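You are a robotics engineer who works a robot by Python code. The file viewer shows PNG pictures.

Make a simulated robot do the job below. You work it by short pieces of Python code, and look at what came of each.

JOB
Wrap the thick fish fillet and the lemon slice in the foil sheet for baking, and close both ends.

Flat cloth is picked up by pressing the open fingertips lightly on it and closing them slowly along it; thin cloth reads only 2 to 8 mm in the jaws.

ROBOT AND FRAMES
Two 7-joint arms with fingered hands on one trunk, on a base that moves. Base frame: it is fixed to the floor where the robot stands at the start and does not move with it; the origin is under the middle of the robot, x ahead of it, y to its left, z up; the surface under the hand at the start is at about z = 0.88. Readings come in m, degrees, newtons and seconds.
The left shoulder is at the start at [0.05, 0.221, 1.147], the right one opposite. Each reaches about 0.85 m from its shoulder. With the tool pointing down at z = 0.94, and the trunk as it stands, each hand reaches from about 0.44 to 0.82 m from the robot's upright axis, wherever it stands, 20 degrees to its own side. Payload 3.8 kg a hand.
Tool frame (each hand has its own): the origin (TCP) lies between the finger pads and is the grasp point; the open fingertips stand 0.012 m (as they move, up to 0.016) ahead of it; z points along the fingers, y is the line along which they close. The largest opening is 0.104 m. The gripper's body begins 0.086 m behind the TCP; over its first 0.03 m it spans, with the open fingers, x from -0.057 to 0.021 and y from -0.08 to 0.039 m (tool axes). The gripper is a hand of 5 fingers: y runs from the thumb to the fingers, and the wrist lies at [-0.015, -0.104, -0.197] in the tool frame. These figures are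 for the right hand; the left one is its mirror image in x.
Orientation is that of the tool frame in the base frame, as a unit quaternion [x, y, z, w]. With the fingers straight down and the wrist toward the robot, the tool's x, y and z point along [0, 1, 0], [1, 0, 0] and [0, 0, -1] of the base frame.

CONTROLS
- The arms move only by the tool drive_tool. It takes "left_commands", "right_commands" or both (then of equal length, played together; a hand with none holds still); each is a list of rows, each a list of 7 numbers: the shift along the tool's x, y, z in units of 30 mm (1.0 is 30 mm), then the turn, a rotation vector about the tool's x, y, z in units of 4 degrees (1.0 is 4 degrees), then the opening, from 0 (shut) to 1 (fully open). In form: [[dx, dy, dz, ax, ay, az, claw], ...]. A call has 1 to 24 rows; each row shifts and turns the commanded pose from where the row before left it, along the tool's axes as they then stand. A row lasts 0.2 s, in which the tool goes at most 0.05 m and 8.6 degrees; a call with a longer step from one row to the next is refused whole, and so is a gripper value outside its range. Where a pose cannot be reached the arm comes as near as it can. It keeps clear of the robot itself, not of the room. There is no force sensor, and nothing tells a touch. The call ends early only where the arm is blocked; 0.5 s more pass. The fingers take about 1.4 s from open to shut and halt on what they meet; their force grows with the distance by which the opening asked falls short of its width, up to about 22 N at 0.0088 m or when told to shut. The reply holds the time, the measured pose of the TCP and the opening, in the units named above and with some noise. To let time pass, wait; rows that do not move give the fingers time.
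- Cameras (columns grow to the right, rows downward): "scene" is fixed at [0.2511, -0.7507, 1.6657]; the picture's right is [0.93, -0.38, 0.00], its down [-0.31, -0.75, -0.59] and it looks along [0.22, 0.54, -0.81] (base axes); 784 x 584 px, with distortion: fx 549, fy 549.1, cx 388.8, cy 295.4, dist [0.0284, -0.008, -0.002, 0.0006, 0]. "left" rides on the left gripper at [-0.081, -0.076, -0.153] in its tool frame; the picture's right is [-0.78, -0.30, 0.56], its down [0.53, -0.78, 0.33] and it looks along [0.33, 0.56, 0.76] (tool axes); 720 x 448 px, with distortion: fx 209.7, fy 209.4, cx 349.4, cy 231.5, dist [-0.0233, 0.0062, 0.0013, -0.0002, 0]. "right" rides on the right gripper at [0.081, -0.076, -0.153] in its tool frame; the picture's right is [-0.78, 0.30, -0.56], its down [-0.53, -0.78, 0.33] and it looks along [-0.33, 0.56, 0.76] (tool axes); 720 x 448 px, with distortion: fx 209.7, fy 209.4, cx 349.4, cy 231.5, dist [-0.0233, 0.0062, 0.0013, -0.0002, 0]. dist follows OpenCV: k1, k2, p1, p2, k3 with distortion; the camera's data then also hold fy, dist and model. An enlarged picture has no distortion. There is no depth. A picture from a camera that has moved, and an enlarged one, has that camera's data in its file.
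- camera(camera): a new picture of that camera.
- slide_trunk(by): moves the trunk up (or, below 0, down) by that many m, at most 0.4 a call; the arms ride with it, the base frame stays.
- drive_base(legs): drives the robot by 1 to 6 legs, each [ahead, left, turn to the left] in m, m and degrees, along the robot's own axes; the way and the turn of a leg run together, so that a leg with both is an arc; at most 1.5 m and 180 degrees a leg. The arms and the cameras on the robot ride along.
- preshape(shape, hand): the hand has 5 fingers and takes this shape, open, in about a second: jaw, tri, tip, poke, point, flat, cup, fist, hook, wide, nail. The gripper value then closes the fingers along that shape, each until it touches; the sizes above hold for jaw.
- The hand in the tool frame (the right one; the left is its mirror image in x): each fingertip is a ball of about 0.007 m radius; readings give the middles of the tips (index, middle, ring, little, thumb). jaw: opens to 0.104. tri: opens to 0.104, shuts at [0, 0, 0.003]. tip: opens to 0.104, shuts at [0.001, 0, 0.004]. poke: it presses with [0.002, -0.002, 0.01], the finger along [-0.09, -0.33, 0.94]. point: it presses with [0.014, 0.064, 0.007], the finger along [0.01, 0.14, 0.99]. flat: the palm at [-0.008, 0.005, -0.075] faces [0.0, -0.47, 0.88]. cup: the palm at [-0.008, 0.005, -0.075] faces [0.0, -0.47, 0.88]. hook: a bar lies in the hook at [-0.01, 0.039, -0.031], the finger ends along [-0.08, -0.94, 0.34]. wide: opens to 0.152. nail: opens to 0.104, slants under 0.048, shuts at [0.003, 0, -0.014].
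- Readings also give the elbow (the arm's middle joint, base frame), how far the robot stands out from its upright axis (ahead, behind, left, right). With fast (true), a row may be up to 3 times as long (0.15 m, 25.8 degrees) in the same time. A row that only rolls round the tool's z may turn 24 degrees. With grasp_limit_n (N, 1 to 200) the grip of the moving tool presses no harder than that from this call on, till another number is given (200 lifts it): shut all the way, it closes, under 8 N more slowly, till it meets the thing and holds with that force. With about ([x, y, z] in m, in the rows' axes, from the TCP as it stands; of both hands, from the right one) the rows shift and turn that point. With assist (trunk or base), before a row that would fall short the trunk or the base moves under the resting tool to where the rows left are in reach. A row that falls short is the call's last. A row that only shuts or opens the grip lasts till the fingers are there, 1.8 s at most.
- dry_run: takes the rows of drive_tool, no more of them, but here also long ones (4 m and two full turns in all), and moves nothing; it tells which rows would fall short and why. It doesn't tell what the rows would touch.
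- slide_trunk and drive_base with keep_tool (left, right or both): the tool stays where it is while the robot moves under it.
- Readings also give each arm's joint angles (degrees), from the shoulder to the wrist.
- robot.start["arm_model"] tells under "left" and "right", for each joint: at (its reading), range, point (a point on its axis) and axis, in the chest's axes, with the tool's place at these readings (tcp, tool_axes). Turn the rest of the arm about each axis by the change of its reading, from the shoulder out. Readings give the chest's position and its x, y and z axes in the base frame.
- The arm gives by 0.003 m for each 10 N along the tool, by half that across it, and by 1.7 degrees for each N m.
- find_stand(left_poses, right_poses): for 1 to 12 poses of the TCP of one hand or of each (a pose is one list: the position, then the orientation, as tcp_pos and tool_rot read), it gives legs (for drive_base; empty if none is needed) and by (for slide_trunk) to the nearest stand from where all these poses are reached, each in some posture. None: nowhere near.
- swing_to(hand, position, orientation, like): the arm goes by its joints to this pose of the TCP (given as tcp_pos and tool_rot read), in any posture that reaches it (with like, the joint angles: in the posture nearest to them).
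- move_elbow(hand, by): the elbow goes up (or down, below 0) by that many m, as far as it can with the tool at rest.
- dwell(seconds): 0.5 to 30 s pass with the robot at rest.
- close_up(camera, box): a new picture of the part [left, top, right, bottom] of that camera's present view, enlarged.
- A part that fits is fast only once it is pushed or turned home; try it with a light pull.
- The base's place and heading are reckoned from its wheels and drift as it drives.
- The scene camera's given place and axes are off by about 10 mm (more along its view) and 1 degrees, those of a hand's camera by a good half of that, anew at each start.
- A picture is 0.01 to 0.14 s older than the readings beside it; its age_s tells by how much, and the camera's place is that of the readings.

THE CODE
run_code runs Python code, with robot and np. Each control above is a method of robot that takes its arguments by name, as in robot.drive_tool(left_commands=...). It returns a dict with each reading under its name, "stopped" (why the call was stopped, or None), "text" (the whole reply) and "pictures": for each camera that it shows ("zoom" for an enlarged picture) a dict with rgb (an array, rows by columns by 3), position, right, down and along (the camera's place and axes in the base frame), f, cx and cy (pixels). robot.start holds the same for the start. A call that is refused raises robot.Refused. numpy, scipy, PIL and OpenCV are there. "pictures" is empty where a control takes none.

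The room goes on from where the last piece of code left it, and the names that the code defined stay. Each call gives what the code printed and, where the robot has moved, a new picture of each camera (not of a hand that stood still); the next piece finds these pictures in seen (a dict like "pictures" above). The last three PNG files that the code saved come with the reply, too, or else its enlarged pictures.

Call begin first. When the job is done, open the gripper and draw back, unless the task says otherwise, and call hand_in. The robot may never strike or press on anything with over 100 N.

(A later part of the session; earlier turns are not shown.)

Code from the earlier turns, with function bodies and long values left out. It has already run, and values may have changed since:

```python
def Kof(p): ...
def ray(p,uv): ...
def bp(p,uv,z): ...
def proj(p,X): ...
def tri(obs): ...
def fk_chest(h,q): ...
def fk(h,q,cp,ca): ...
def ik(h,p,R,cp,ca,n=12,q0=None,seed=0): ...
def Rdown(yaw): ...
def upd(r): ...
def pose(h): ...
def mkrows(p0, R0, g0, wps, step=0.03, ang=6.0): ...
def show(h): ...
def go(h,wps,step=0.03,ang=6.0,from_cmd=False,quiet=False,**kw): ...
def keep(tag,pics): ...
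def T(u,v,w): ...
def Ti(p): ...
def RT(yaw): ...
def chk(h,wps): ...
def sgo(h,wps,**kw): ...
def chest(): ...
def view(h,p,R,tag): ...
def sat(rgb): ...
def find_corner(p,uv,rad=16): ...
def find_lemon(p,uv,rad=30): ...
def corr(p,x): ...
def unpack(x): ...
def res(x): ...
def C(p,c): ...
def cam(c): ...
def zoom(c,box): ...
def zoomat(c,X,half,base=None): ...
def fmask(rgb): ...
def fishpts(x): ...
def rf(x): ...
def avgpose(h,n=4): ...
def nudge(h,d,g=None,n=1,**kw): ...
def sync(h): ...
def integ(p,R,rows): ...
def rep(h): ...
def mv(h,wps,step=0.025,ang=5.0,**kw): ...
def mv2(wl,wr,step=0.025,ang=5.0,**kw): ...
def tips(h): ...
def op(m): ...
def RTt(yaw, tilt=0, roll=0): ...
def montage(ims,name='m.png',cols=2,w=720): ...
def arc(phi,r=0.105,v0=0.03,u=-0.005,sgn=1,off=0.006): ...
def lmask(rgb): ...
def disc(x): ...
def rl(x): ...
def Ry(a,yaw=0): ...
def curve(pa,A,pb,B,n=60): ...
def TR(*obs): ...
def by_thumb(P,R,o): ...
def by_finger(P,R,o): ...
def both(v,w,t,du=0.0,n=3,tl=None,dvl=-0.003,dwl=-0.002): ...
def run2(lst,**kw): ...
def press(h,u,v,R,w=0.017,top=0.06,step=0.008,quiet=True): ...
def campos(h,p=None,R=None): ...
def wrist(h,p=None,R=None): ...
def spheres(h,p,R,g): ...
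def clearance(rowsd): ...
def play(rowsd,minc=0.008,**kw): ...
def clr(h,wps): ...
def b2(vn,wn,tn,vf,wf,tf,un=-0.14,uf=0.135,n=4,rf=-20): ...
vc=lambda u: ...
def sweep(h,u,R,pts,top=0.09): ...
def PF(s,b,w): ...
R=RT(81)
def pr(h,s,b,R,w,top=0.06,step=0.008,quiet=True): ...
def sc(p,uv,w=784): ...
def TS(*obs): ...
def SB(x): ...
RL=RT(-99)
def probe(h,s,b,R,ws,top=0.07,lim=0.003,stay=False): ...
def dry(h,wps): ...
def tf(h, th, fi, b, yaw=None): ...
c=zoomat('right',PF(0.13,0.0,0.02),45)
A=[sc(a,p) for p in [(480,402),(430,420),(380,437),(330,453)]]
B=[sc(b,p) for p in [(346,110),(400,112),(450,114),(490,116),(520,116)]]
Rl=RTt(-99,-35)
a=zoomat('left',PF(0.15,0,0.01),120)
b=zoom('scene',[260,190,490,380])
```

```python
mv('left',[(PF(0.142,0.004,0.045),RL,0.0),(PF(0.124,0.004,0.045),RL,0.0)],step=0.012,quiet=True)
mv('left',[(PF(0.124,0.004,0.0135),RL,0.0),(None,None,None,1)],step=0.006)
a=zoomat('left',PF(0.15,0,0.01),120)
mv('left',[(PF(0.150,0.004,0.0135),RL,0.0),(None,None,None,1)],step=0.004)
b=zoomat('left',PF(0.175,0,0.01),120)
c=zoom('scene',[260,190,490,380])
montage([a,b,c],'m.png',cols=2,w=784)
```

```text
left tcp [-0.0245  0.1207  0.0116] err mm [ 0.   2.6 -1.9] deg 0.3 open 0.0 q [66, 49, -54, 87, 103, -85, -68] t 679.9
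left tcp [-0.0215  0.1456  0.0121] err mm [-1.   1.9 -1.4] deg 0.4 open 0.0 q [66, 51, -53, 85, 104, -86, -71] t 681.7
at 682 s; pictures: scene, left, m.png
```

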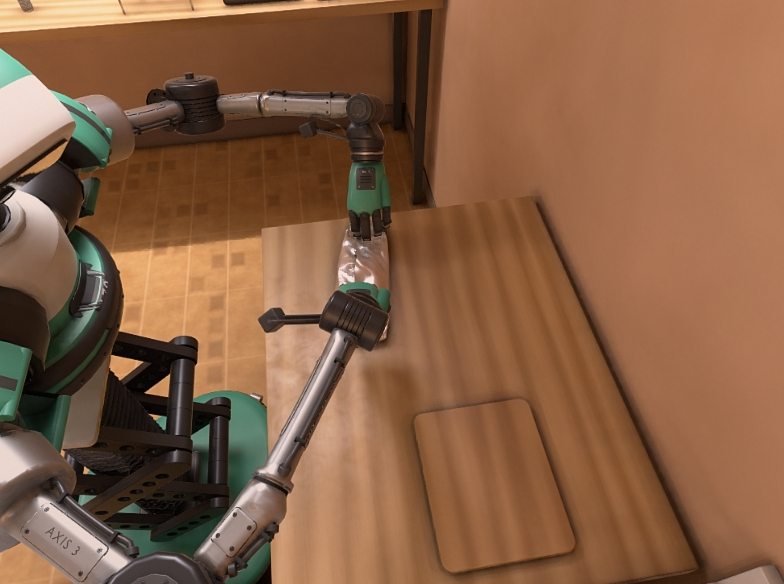

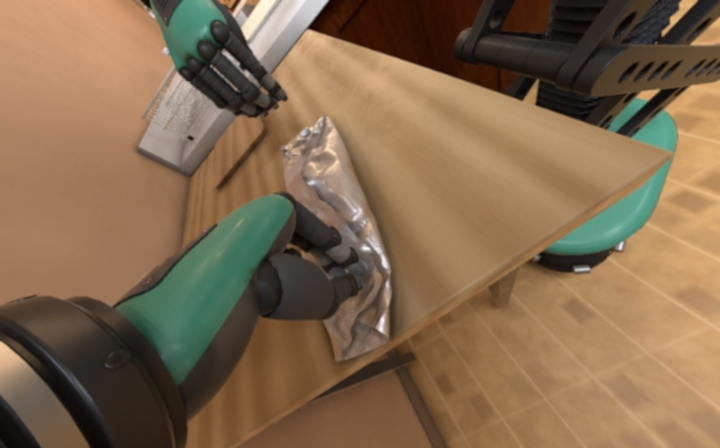

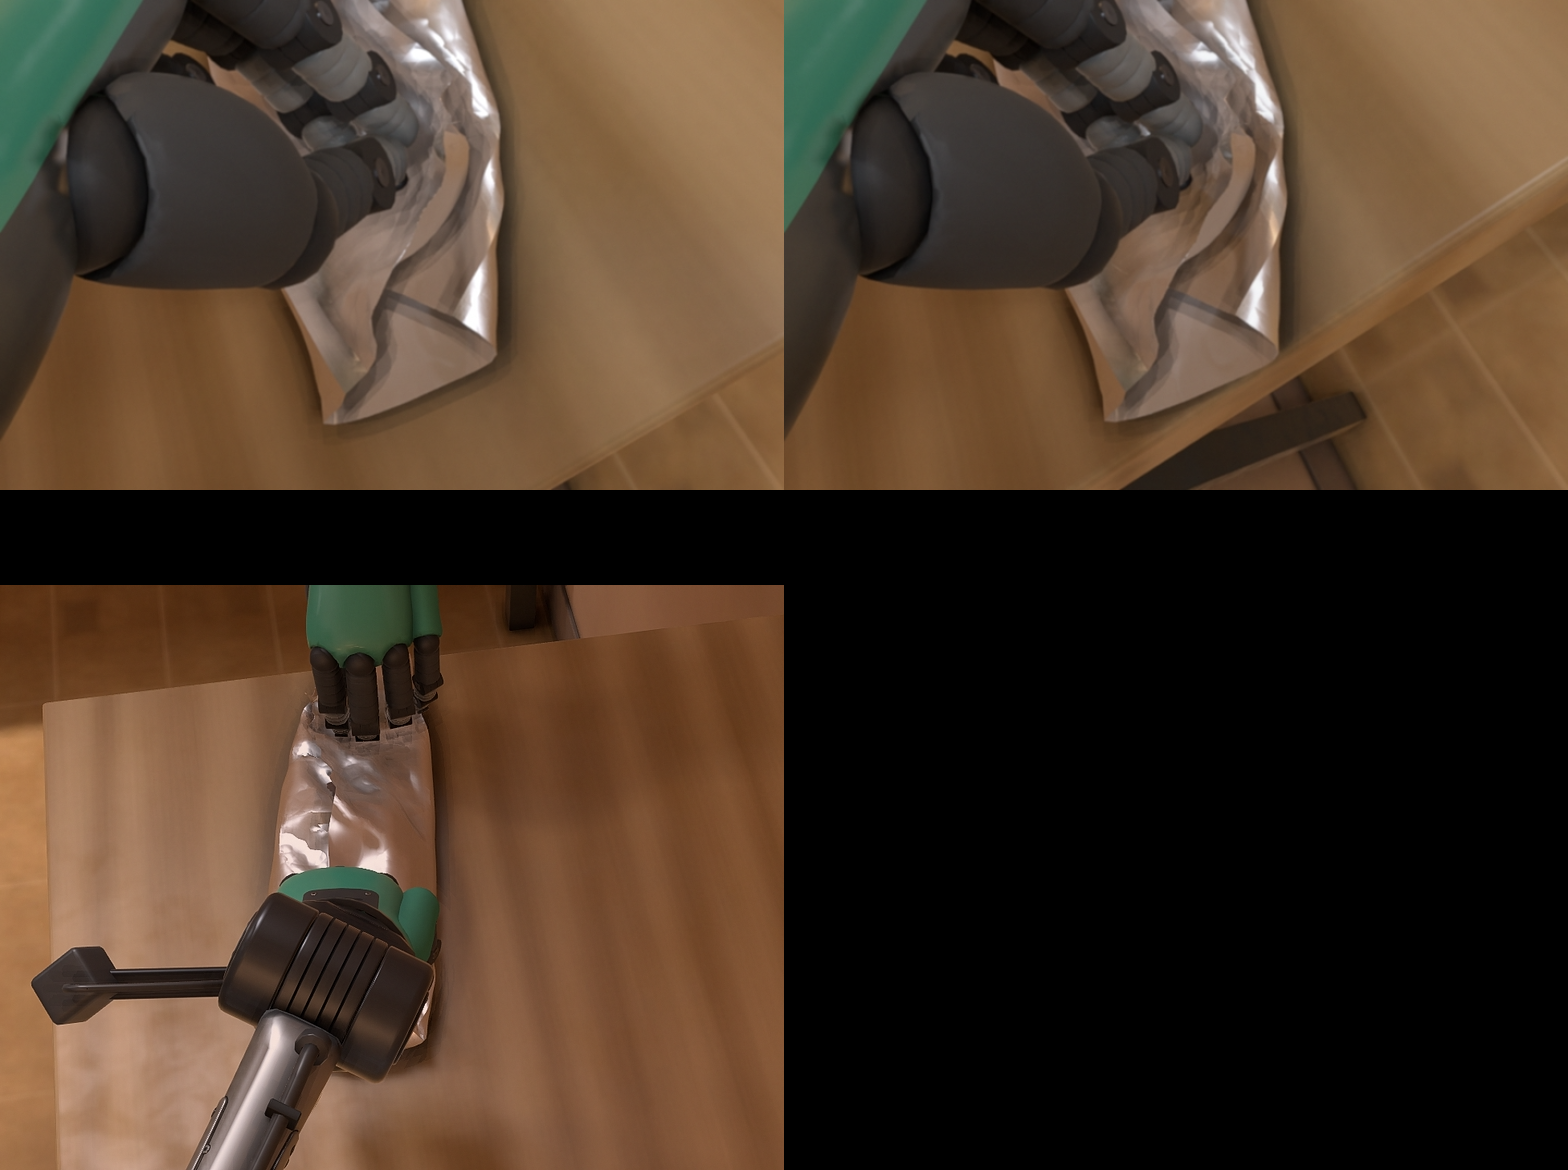

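```python
mv('left',[(PF(0.184,0.004,0.0135),RL,0.0),(None,None,None,1)],step=0.004)
mv('left',[(PF(0.184,0.004,0.07),RL,0.0)],step=0.012,quiet=True)
mv('left',[(T(0.07,0.24,0.075),RT(-85),op(0.03))],quiet=True)
mv('right',[(T(0.06,-0.10,0.075),RT(75),None)],quiet=True)
a=zoomat('left',PF(0.20,0,0.01),70)
b=zoom('scene',[325,185,415,252])
c=zoomat('right',PF(0.03,0.0,0.02),150)
d=zoom('scene',[260,180,490,370])
montage([a,b,c,d],'m.png',cols=2,w=784)
```

```text
left tcp [-0.0167  0.1784  0.0112] err mm [-1.5  1.  -2.3] deg 0.3 open 0.0 q [66, 52, -52, 81, 105, -89, -76] t 683.8
at 688 s; pictures: scene, right, left, m.png
```

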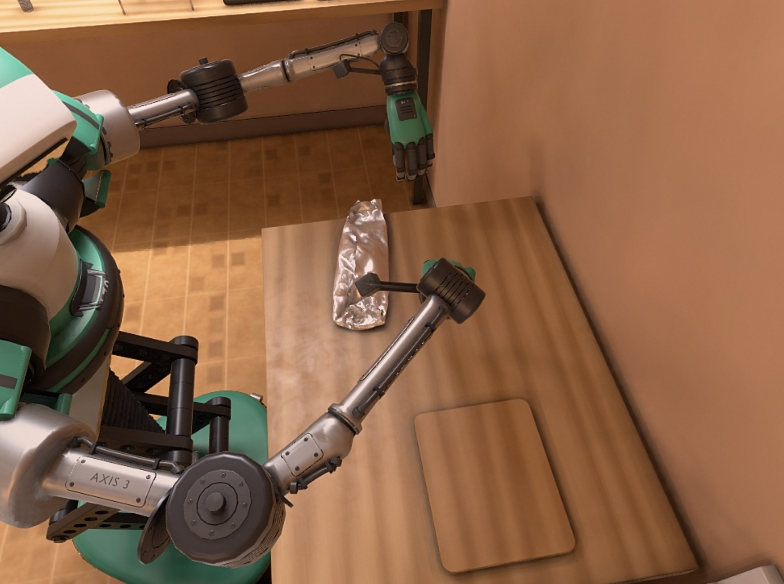

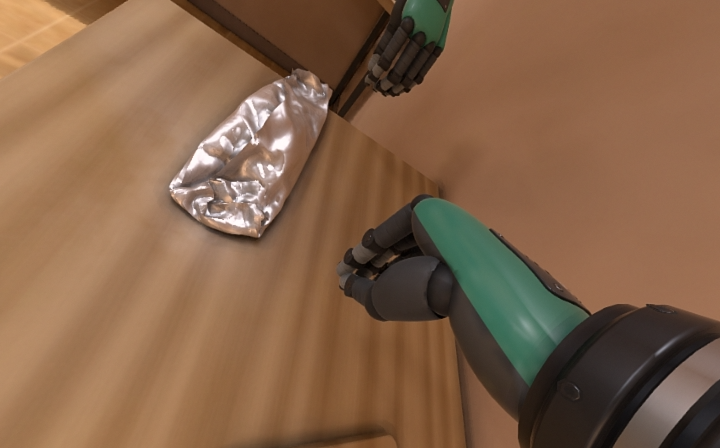

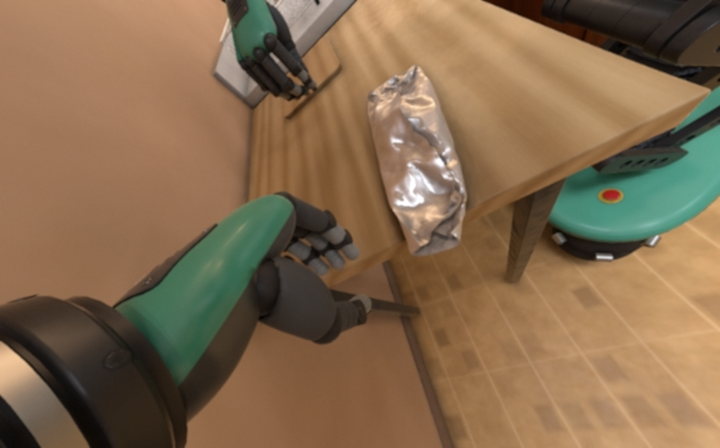

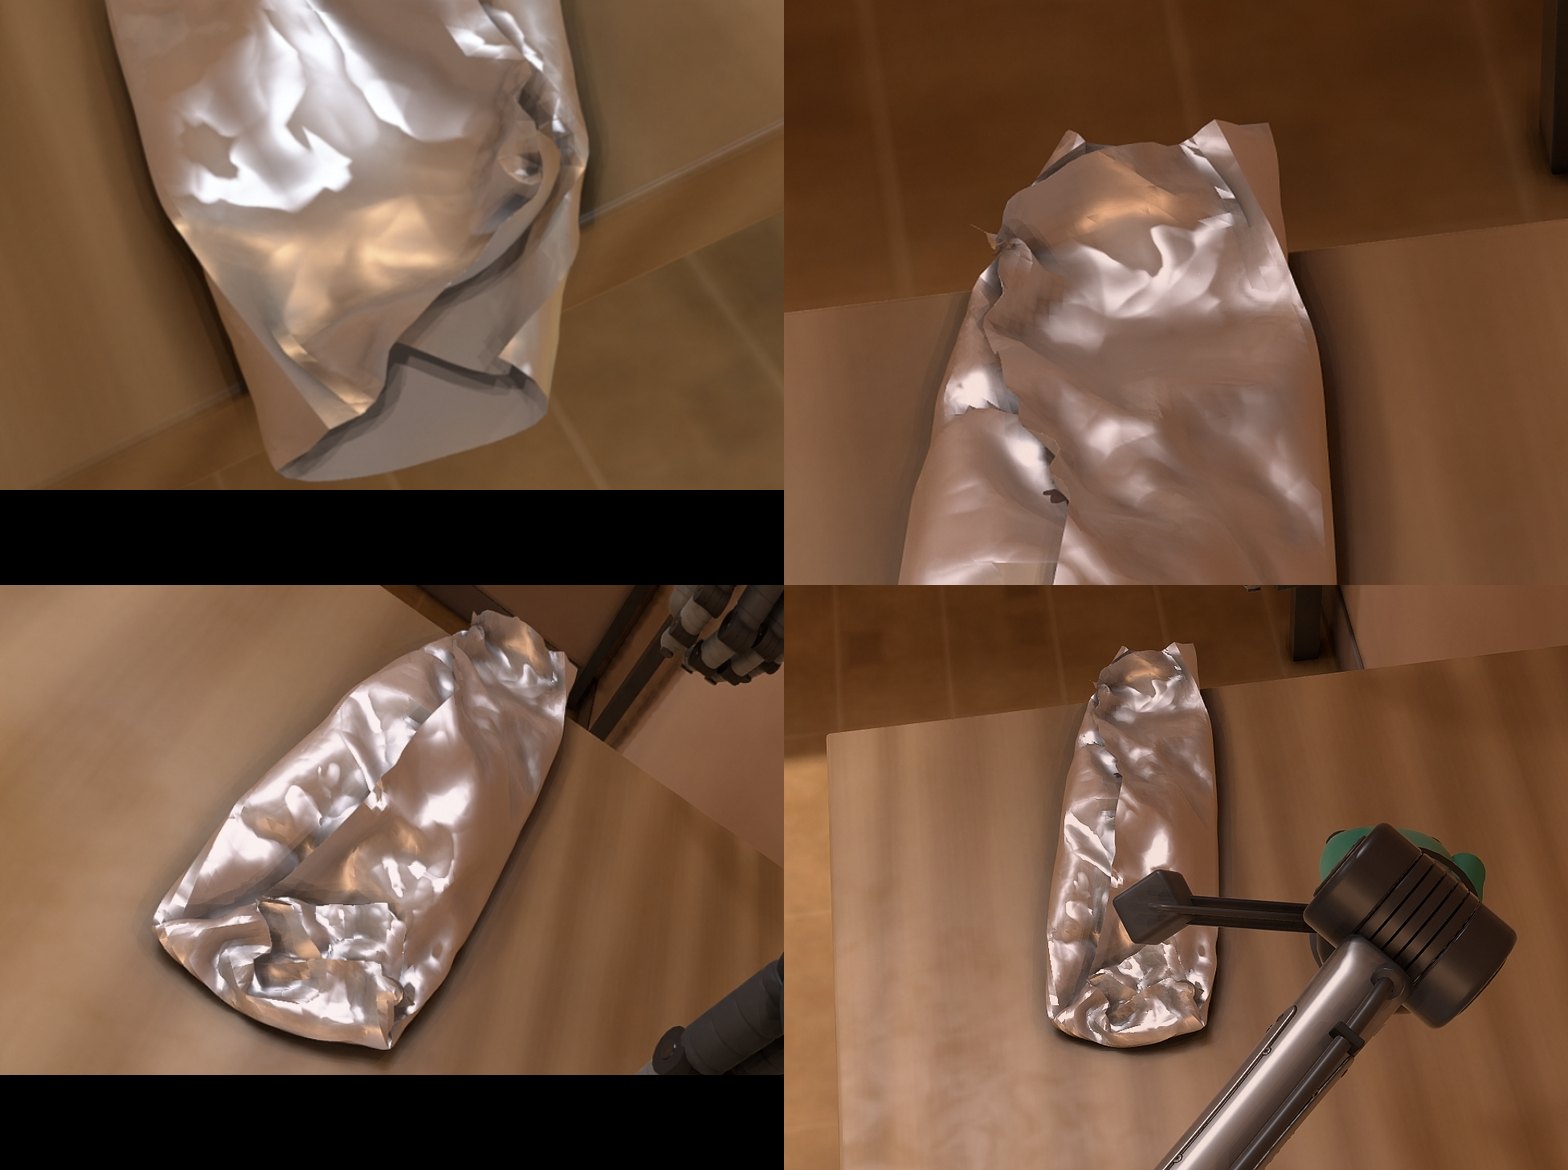

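```python
PC=[-0.029,0.063]
for n,obs in [('far corner',[(a,(277,470)),(b,(486,123))]),('far top',[(a,(330,430)),(b,(432,120))]),('near top',[(a,(500,358)),(b,(285,130))]),('R far',[(c,(390,463)),(d,(420,443))]),('R near',[(c,(156,338)),(d,(264,425))])]:
    x=TS(*obs);print(n,x,SB(x))
print(Ti(bp(a,sc(a,(10,482)),0.88)),Ti(bp(a,sc(a,(780,128)),0.88)))
Rl=RTt(-99,-35)
print(dry('left',[by_thumb(PF(0.215,-0.008,0.05),Rl,0.06),by_thumb(PF(0.20,-0.008,-0.003),Rl,0.06),by_thumb(PF(0.15,-0.008,-0.003),Rl,0.06)]))
```

```text
far corner [0.0278 0.2256 0.0152 0.0001] [ 0.1695 -0.0307  0.0152  0.0001]
far top [0.0152 0.2244 0.0192 0.0002] [ 0.1663 -0.0184  0.0192  0.0002]
near top [-0.0171  0.226   0.0199  0.0017] [0.1629 0.0137 0.0199 0.0017]
R far [-0.0108 -0.0664  0.0072  0.0011] [-0.125  -0.0382  0.0072  0.0011]
R near [-0.094  -0.0493  0.016   0.0028] [-0.1211  0.0466  0.016   0.0028]
[[0.0885 0.1951 0.    ]] [[-0.074  0.201  0.   ]]
(7, 'every row is in reach\nleft fingertips at the last pose, as now bent (base frame): [[0.505, -0.047, 0.907], [0.521, -0.054, 0.907], [0.537, -0.06, 0.91], [0.553, -0.059, 0.921], [0.525, -0.015, 0.882]]')
at 688 s; pictures: scene
```

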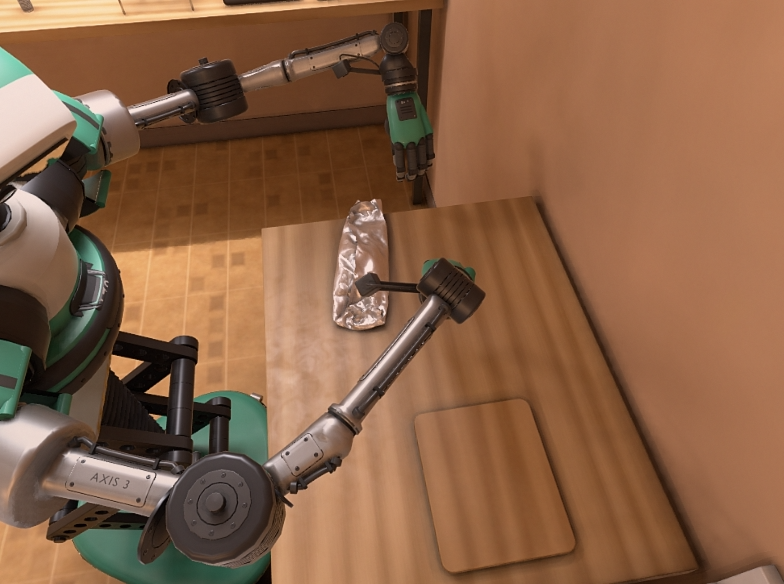

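```python
mv('right',[(PF(-0.110,0.008,0.065),R,0.0)],quiet=True)
mv('right',[(PF(-0.110,0.008,0.015),R,0.0),(None,None,None,1)],step=0.008)
Rl=RTt(-99,-40)
mv('left',[by_thumb(PF(0.225,-0.008,0.04),Rl,0.075),by_thumb(PF(0.21,-0.008,-0.008),Rl,0.075)],quiet=True)
a=zoomat('left',PF(0.16,0,0.01),120)
mv('left',[by_thumb(PF(0.165,-0.008,-0.008),Rl,0.075),(None,None,None,1)],step=0.008)
print(np.array([SB(t) for t in tips('left')]))
b=zoomat('left',PF(0.15,0,0.01),120)
c=zoom('scene',[310,165,430,255])
montage([a,b,c],'m.png',cols=2,w=784)
```

```text
right tcp [-0.0537 -0.0447  0.0172] err mm [ 0.4 -0.3  2.2] deg 0.3 open 0.0 q [91, 35, -89, 100, 96, -52, -21] t 691.8
left tcp [-0.001   0.1967  0.019 ] err mm [-0.7  3.7 -3.9] deg 0.5 open 0.0745 q [72, 45, -66, 42, 148, -101, -104] t 696.7
[[ 0.0998 -0.0008  0.0433]
 [ 0.0991 -0.0176  0.044 ]
 [ 0.101  -0.0355  0.047 ]
 [ 0.1117 -0.0485  0.057 ]
 [ 0.1687 -0.0065 -0.0115]]
at 697 s; pictures: scene, right, left, m.png
```

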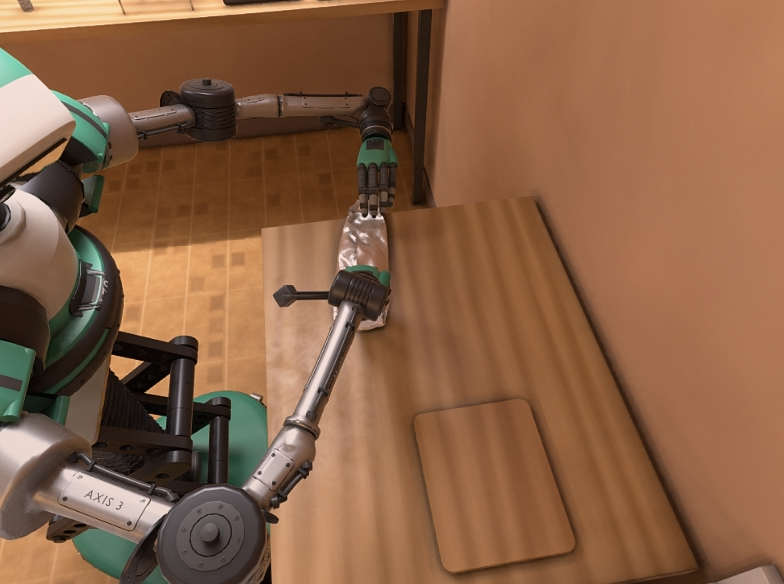

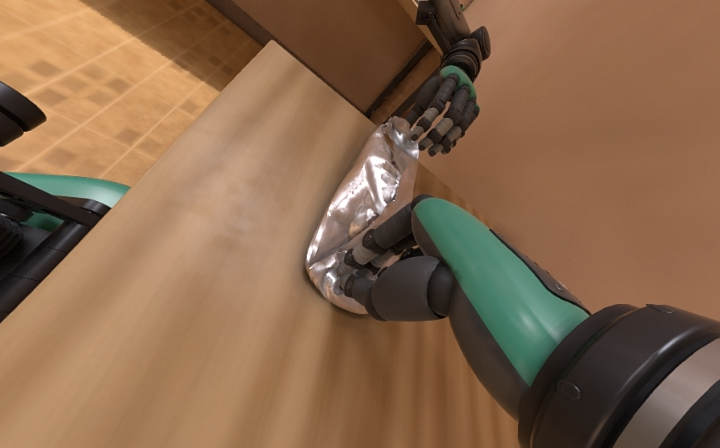

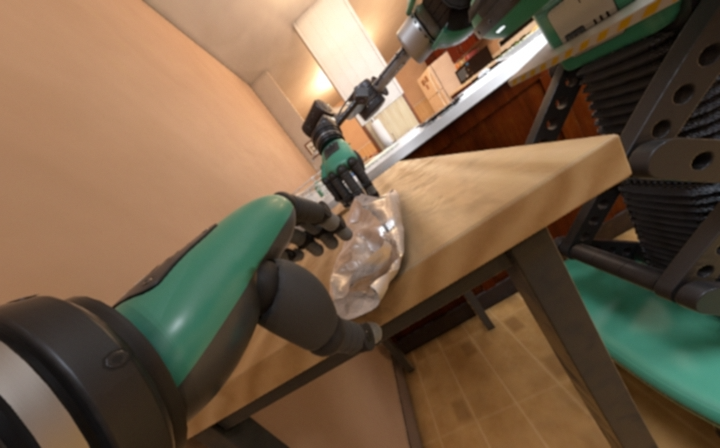

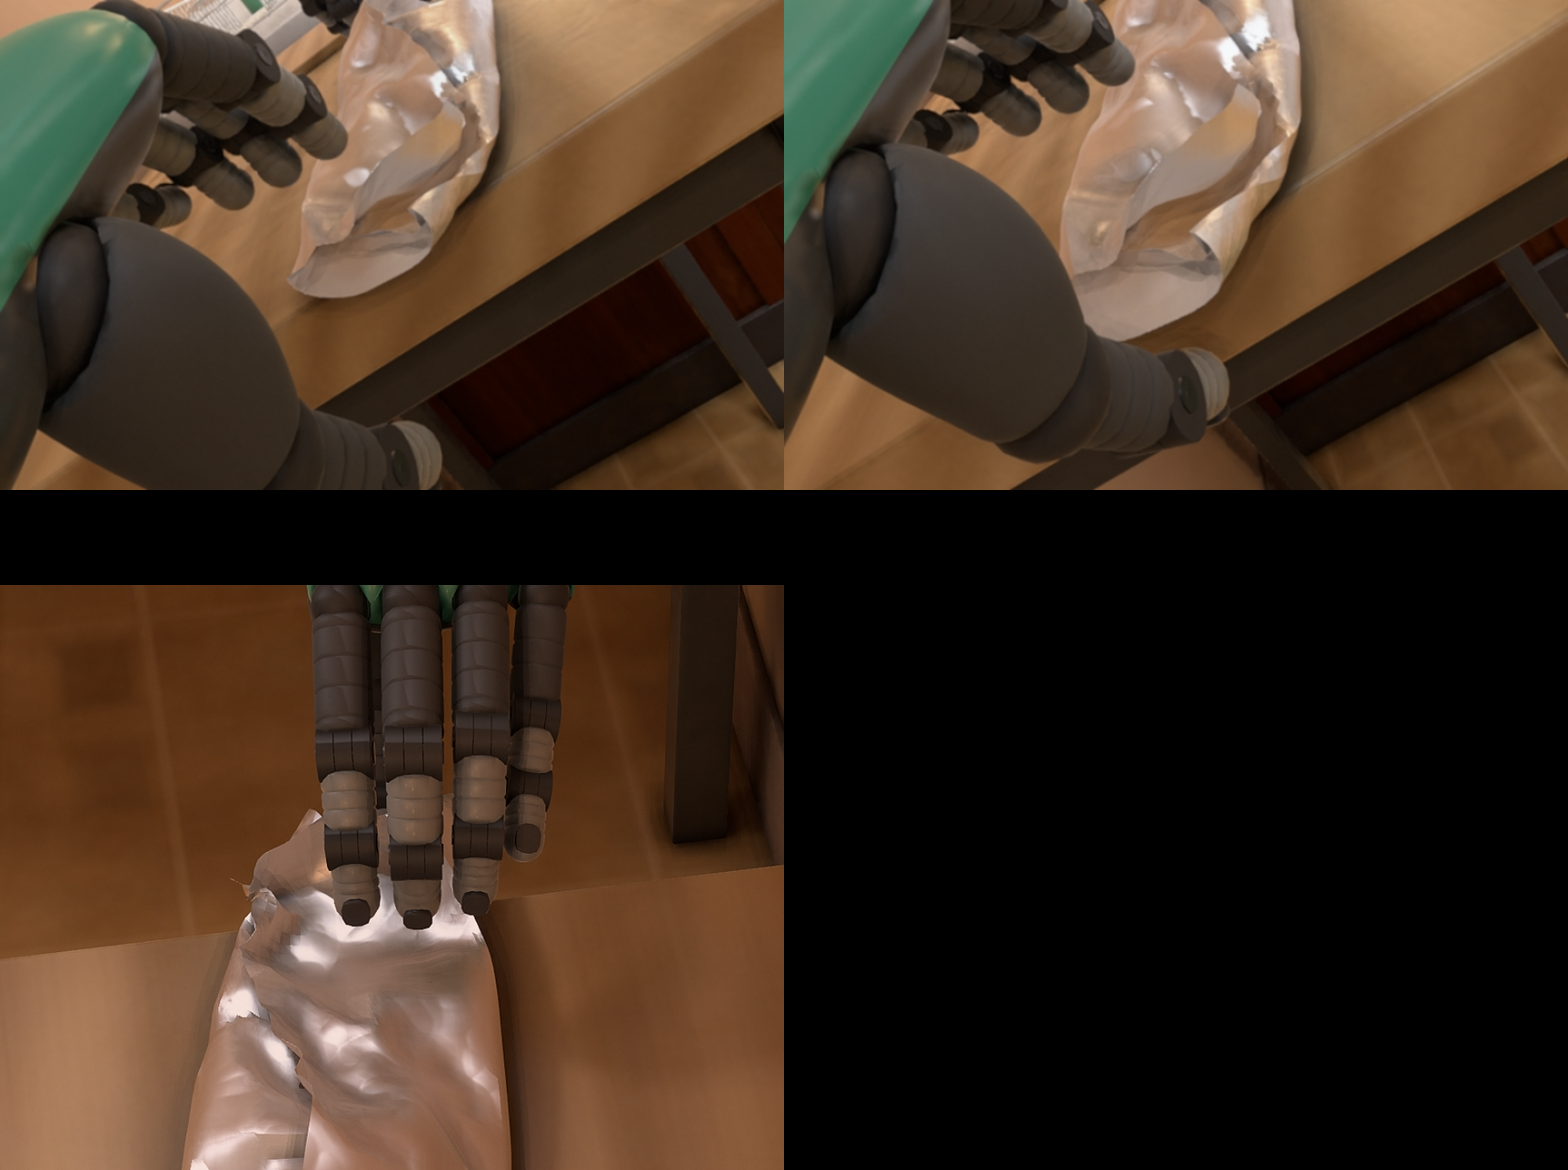

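```python
def tfl(th,fi,b):  # allow for the left arm's offset
    return tf('left',(th[0]-0.003,th[1]+0.0035),(fi[0]-0.003,fi[1]+0.0035),b)
mv('left',[by_thumb(PF(0.1485,-0.002,-0.003),Rl,0.075),by_thumb(PF(0.146,-0.002,0.0125),Rl,0.07),(None,None,None,1)],step=0.005)
print(SB(tips('left')[4]))
a=zoomat('left',PF(0.14,0,0.01),120)
mv('left',[tfl((0.149,0.011),(0.100,0.032),-0.001)],step=0.005,ang=3,quiet=True)
b=zoomat('left',PF(0.14,0,0.01),120)
mv('left',[tfl((0.148,0.015),(0.100,0.0105),0.0),(None,None,None,1)],step=0.004,ang=3)
print(np.array([SB(t) for t in tips('left')]))
c=zoomat('left',PF(0.13,0,0.01),120)
d=zoomat('right',PF(0.12,0.0,0.02),50)
montage([a,b,c,d],'m.png',cols=2,w=784)
```

```text
left tcp [-0.0084  0.1796  0.0394] err mm [ 0.5  2.5 -2.4] deg 0.4 open 0.0689 q [68, 49, -60, 54, 147, -96, -98] t 698.5
[ 0.15   -0.0013  0.01  ]
left tcp [-0.0113  0.1845  0.0173] err mm [-1.2  2.3 -1.9] deg 0.3 open 0.034 q [81, 55, -72, 82, 110, -84, -75] t 702.9
[[ 0.0994  0.0077  0.0114]
 [ 0.0993 -0.0091  0.0109]
 [ 0.0978 -0.0248  0.0151]
 [ 0.0958 -0.0411  0.0262]
 [ 0.1482  0.0011  0.0172]]
at 703 s; pictures: scene, left, m.png
```

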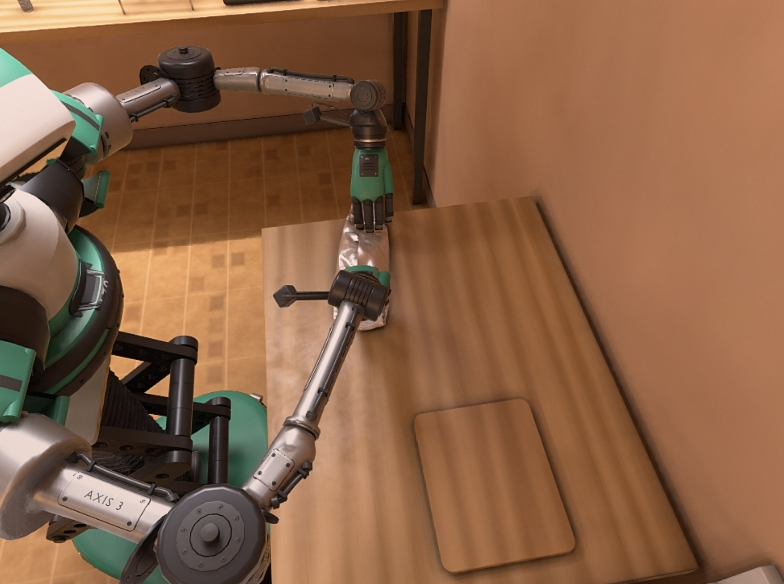

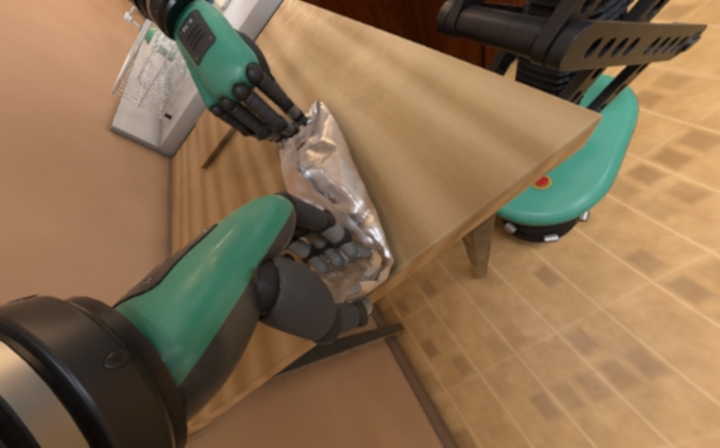

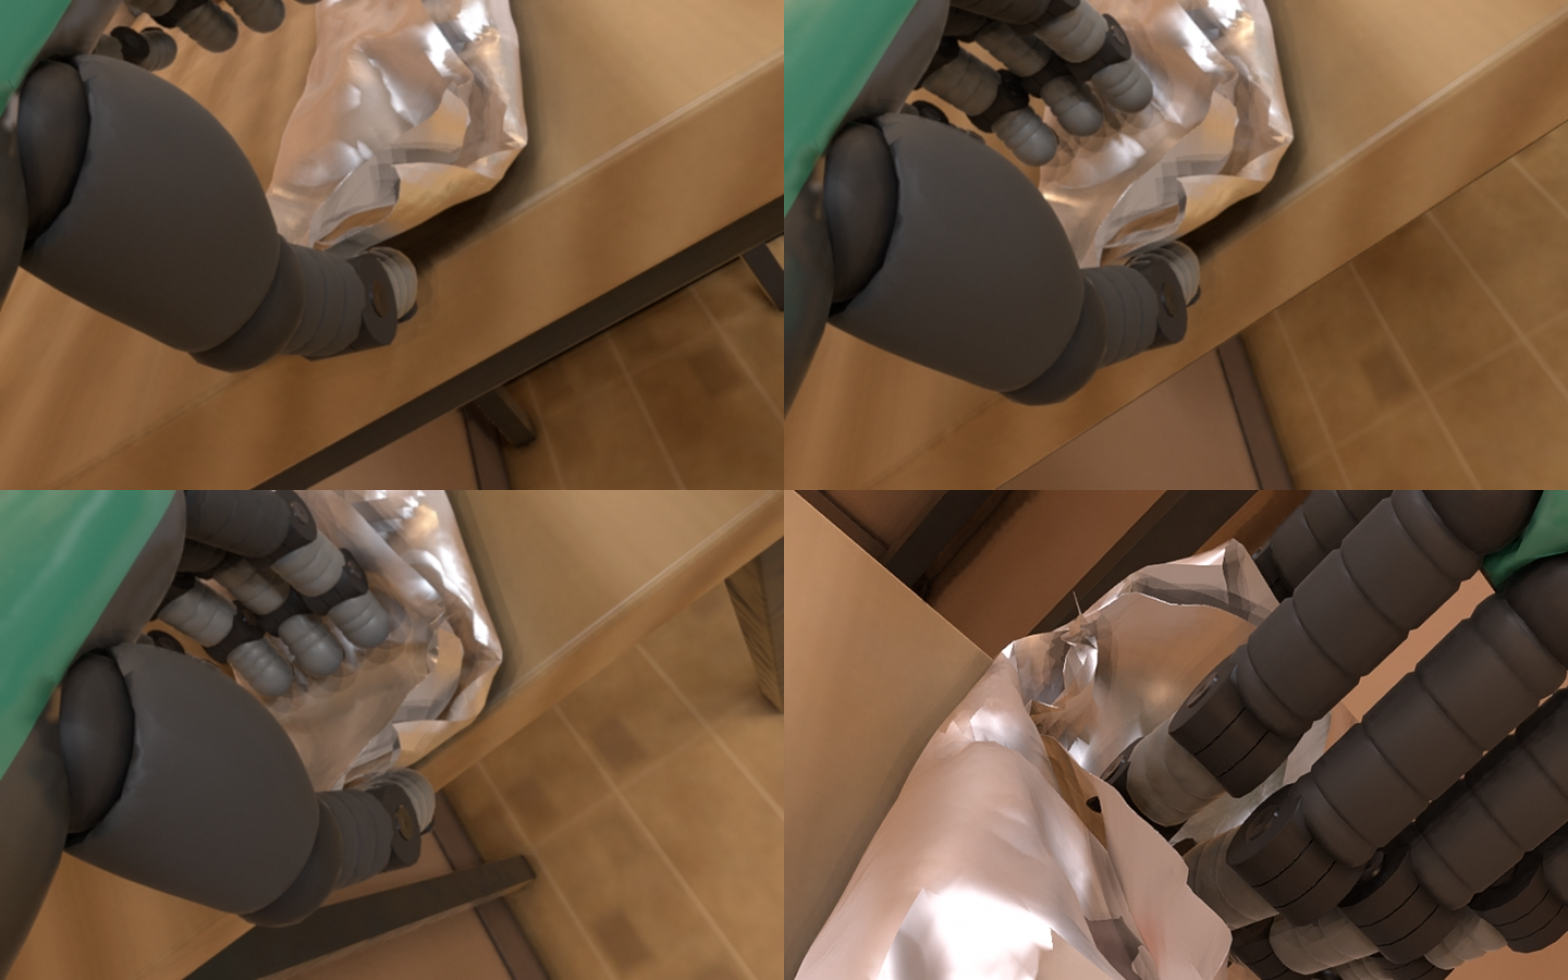

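```python
mv('left',[tfl((0.134,0.025),(0.100,0.0108),0.0),(None,None,None,1)],step=0.003,ang=3)
print(np.array([SB(t) for t in tips('left')]))
a=zoomat('left',PF(0.125,0,0.02),120)
d=zoomat('right',PF(0.12,0.0,0.02),50)
montage([a,d],'m.png',cols=2,w=784)
```

```text
left tcp [-0.0111  0.1762  0.0223] err mm [ 0.2  1.8 -1.9] deg 0.5 open 0.0186 q [86, 51, -77, 89, 95, -87, -62] t 704.8
[[ 0.1011  0.0058  0.0127]
 [ 0.1009 -0.0113  0.0132]
 [ 0.1038 -0.0285  0.0174]
 [ 0.0969 -0.0431  0.0281]
 [ 0.1273  0.0013  0.0256]]
at 705 s; pictures: scene, left, m.png
```

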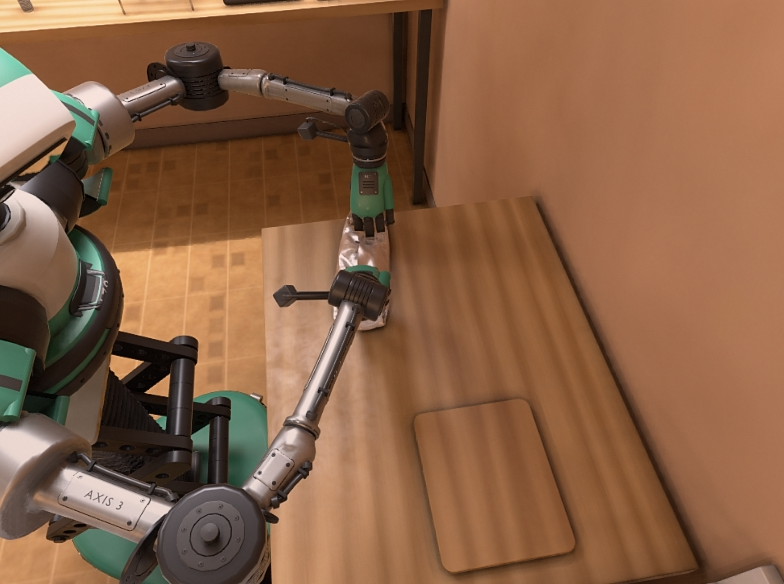

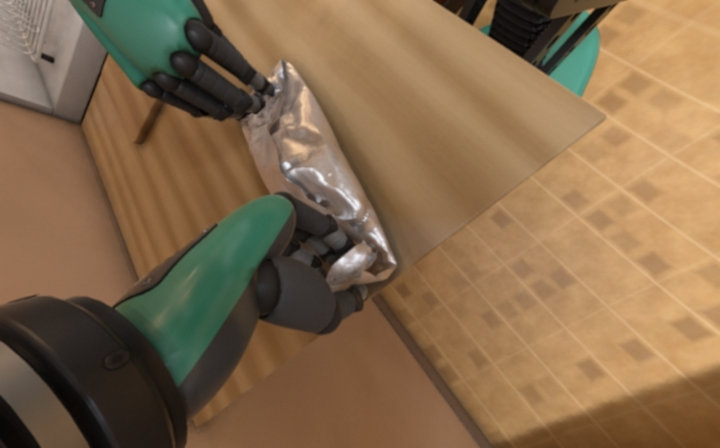

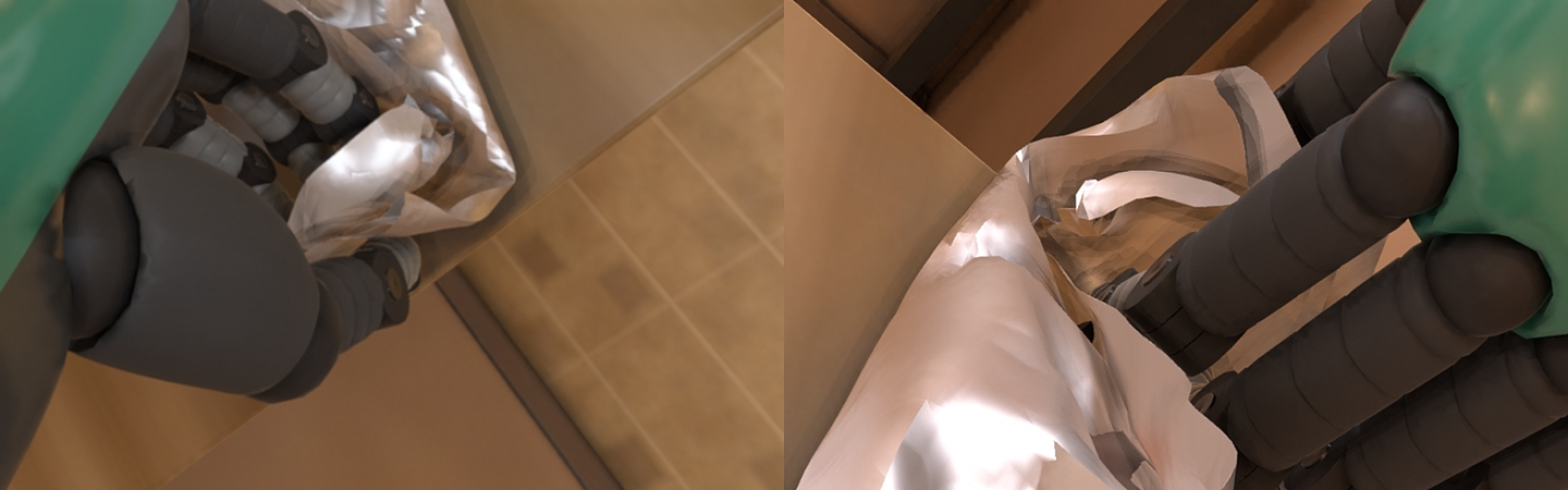

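```python
mv('left',[tfl((0.131,0.030),(0.092,0.030),0.0),tfl((0.128,0.040),(0.075,0.052),0.0),tfl((0.135,0.085),(0.080,0.095),0.0)],step=0.005,ang=4,quiet=True)
mv('left',[(T(0.07,0.22,0.085),RT(-85),0.0)],quiet=True)
a=zoomat('left',PF(0.12,0,0.02),70)
b=zoom('scene',[325,190,415,257])
d=zoomat('right',PF(0.12,0.0,0.02),50)
montage([a,b,d],'m.png',cols=2,w=784)
```

```text
at 711 s; pictures: scene, left, m.png
```

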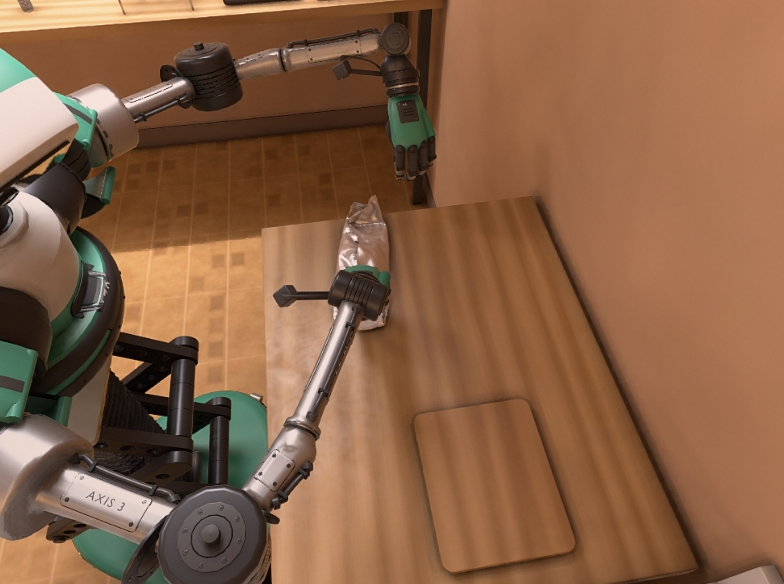

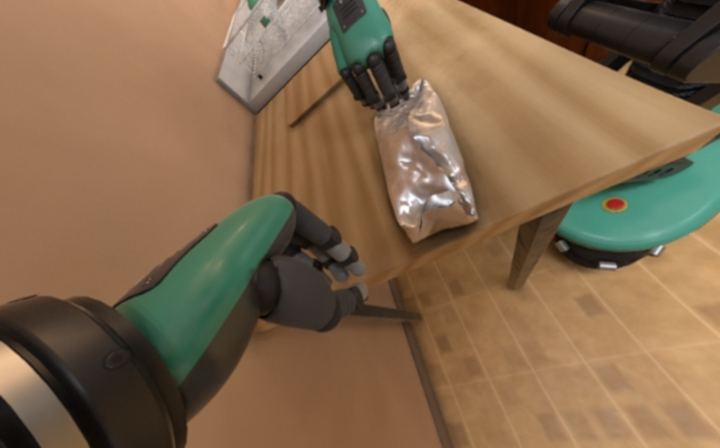

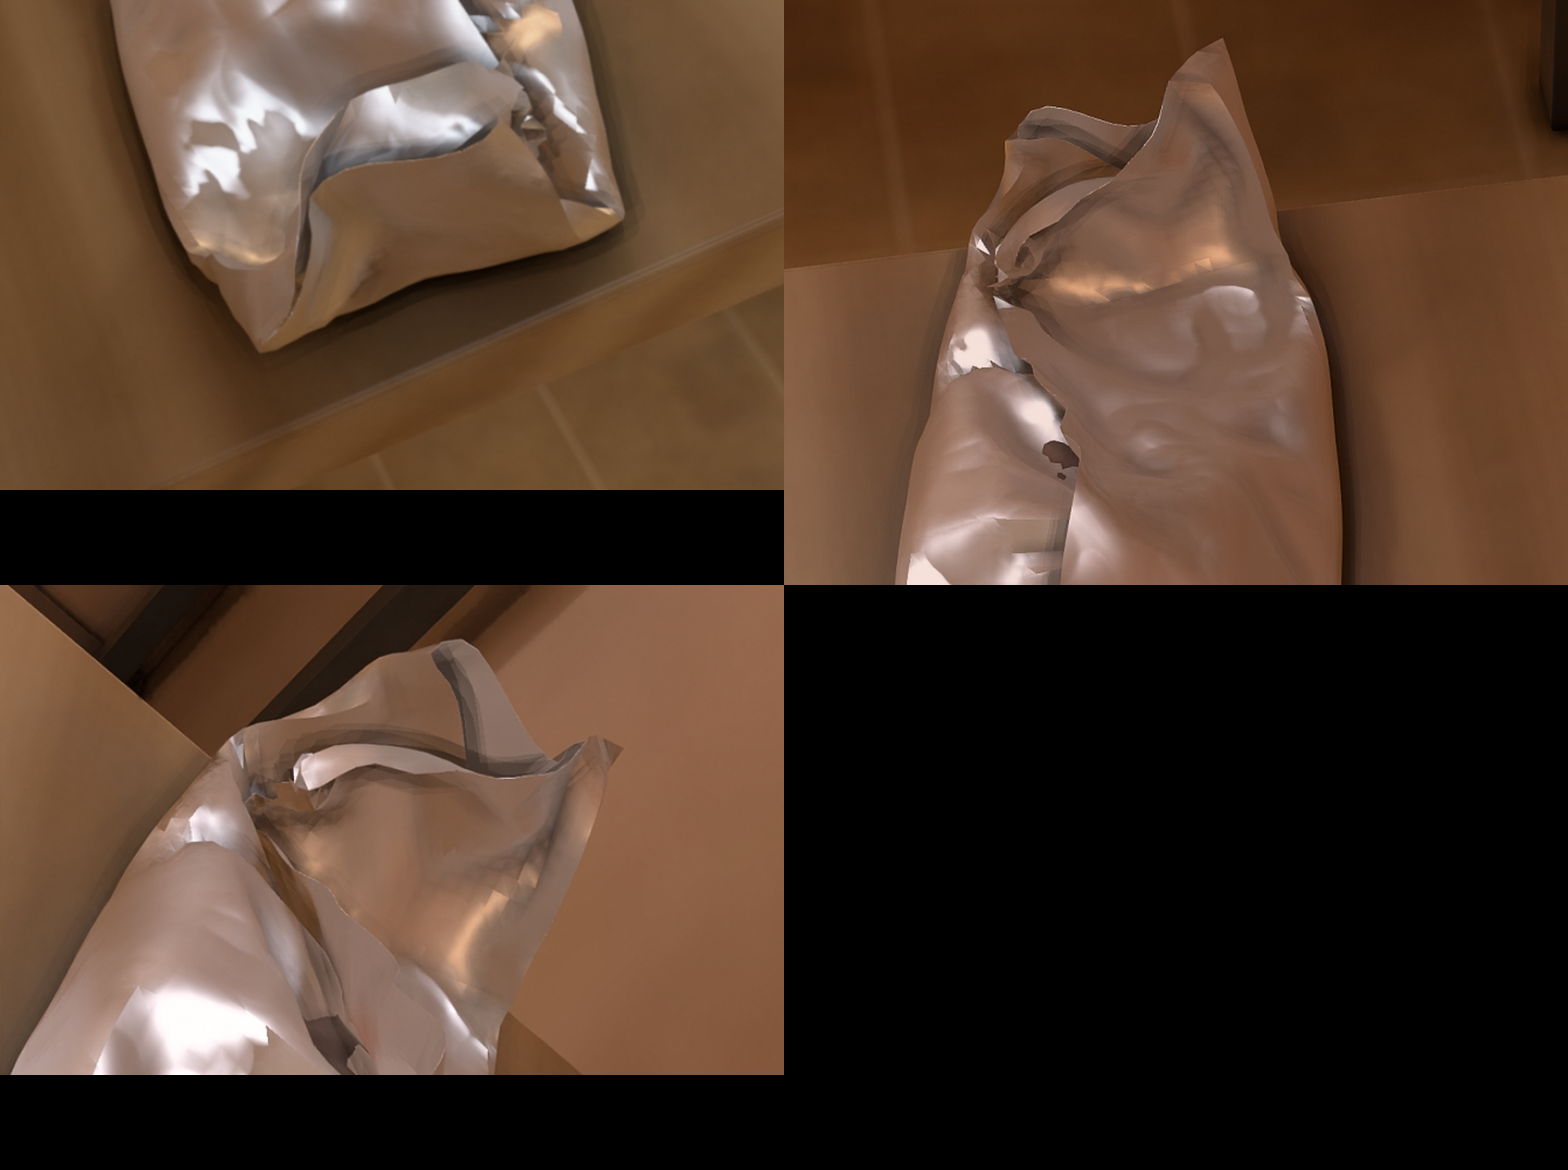

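```python
for n,obs in [('far top',[(b,(439,38)),(d,(622,163))]),('near top',[(a,(512,112)),(b,(262,106)),(d,(455,55))]),('near hinge',[(a,(624,213)),(b,(190,232)),(d,(235,150))])]:
    x=TS(*obs);print(n,x,SB(x))
Rp=RTt(-99,-10)
mv('left',[(PF(0.185,-0.01,0.085),Rp,0.0),(PF(0.175,0.010,0.05),Rp,0.0),(PF(0.165,0.010,0.038),Rp,0.0)],quiet=True)
mv('left',[(PF(0.118,0.010,0.041),Rp,0.0)],step=0.006,quiet=True)
a=zoomat('left',PF(0.11,0,0.02),120)
b=zoomat('right',PF(0.11,0.0,0.02),50)
mv('left',[(PF(0.100,0.010,0.040),RL,0.0)],step=0.005,quiet=True)
c=zoomat('left',PF(0.11,0,0.02),120)
d=zoomat('right',PF(0.11,0.0,0.02),50)
montage([a,b,c,d],'m.png',cols=2,w=784)
```

```text
far top [0.0146 0.1995 0.0532 0.0012] [ 0.1416 -0.0217  0.0532  0.0012]
near top [-0.0313  0.1849  0.053   0.0057] [0.12   0.0213 0.053  0.0057]
near hinge [-0.0456  0.191   0.0114  0.0023] [0.1238 0.0364 0.0114 0.0023]
at 717 s; pictures: scene, left, m.png
```

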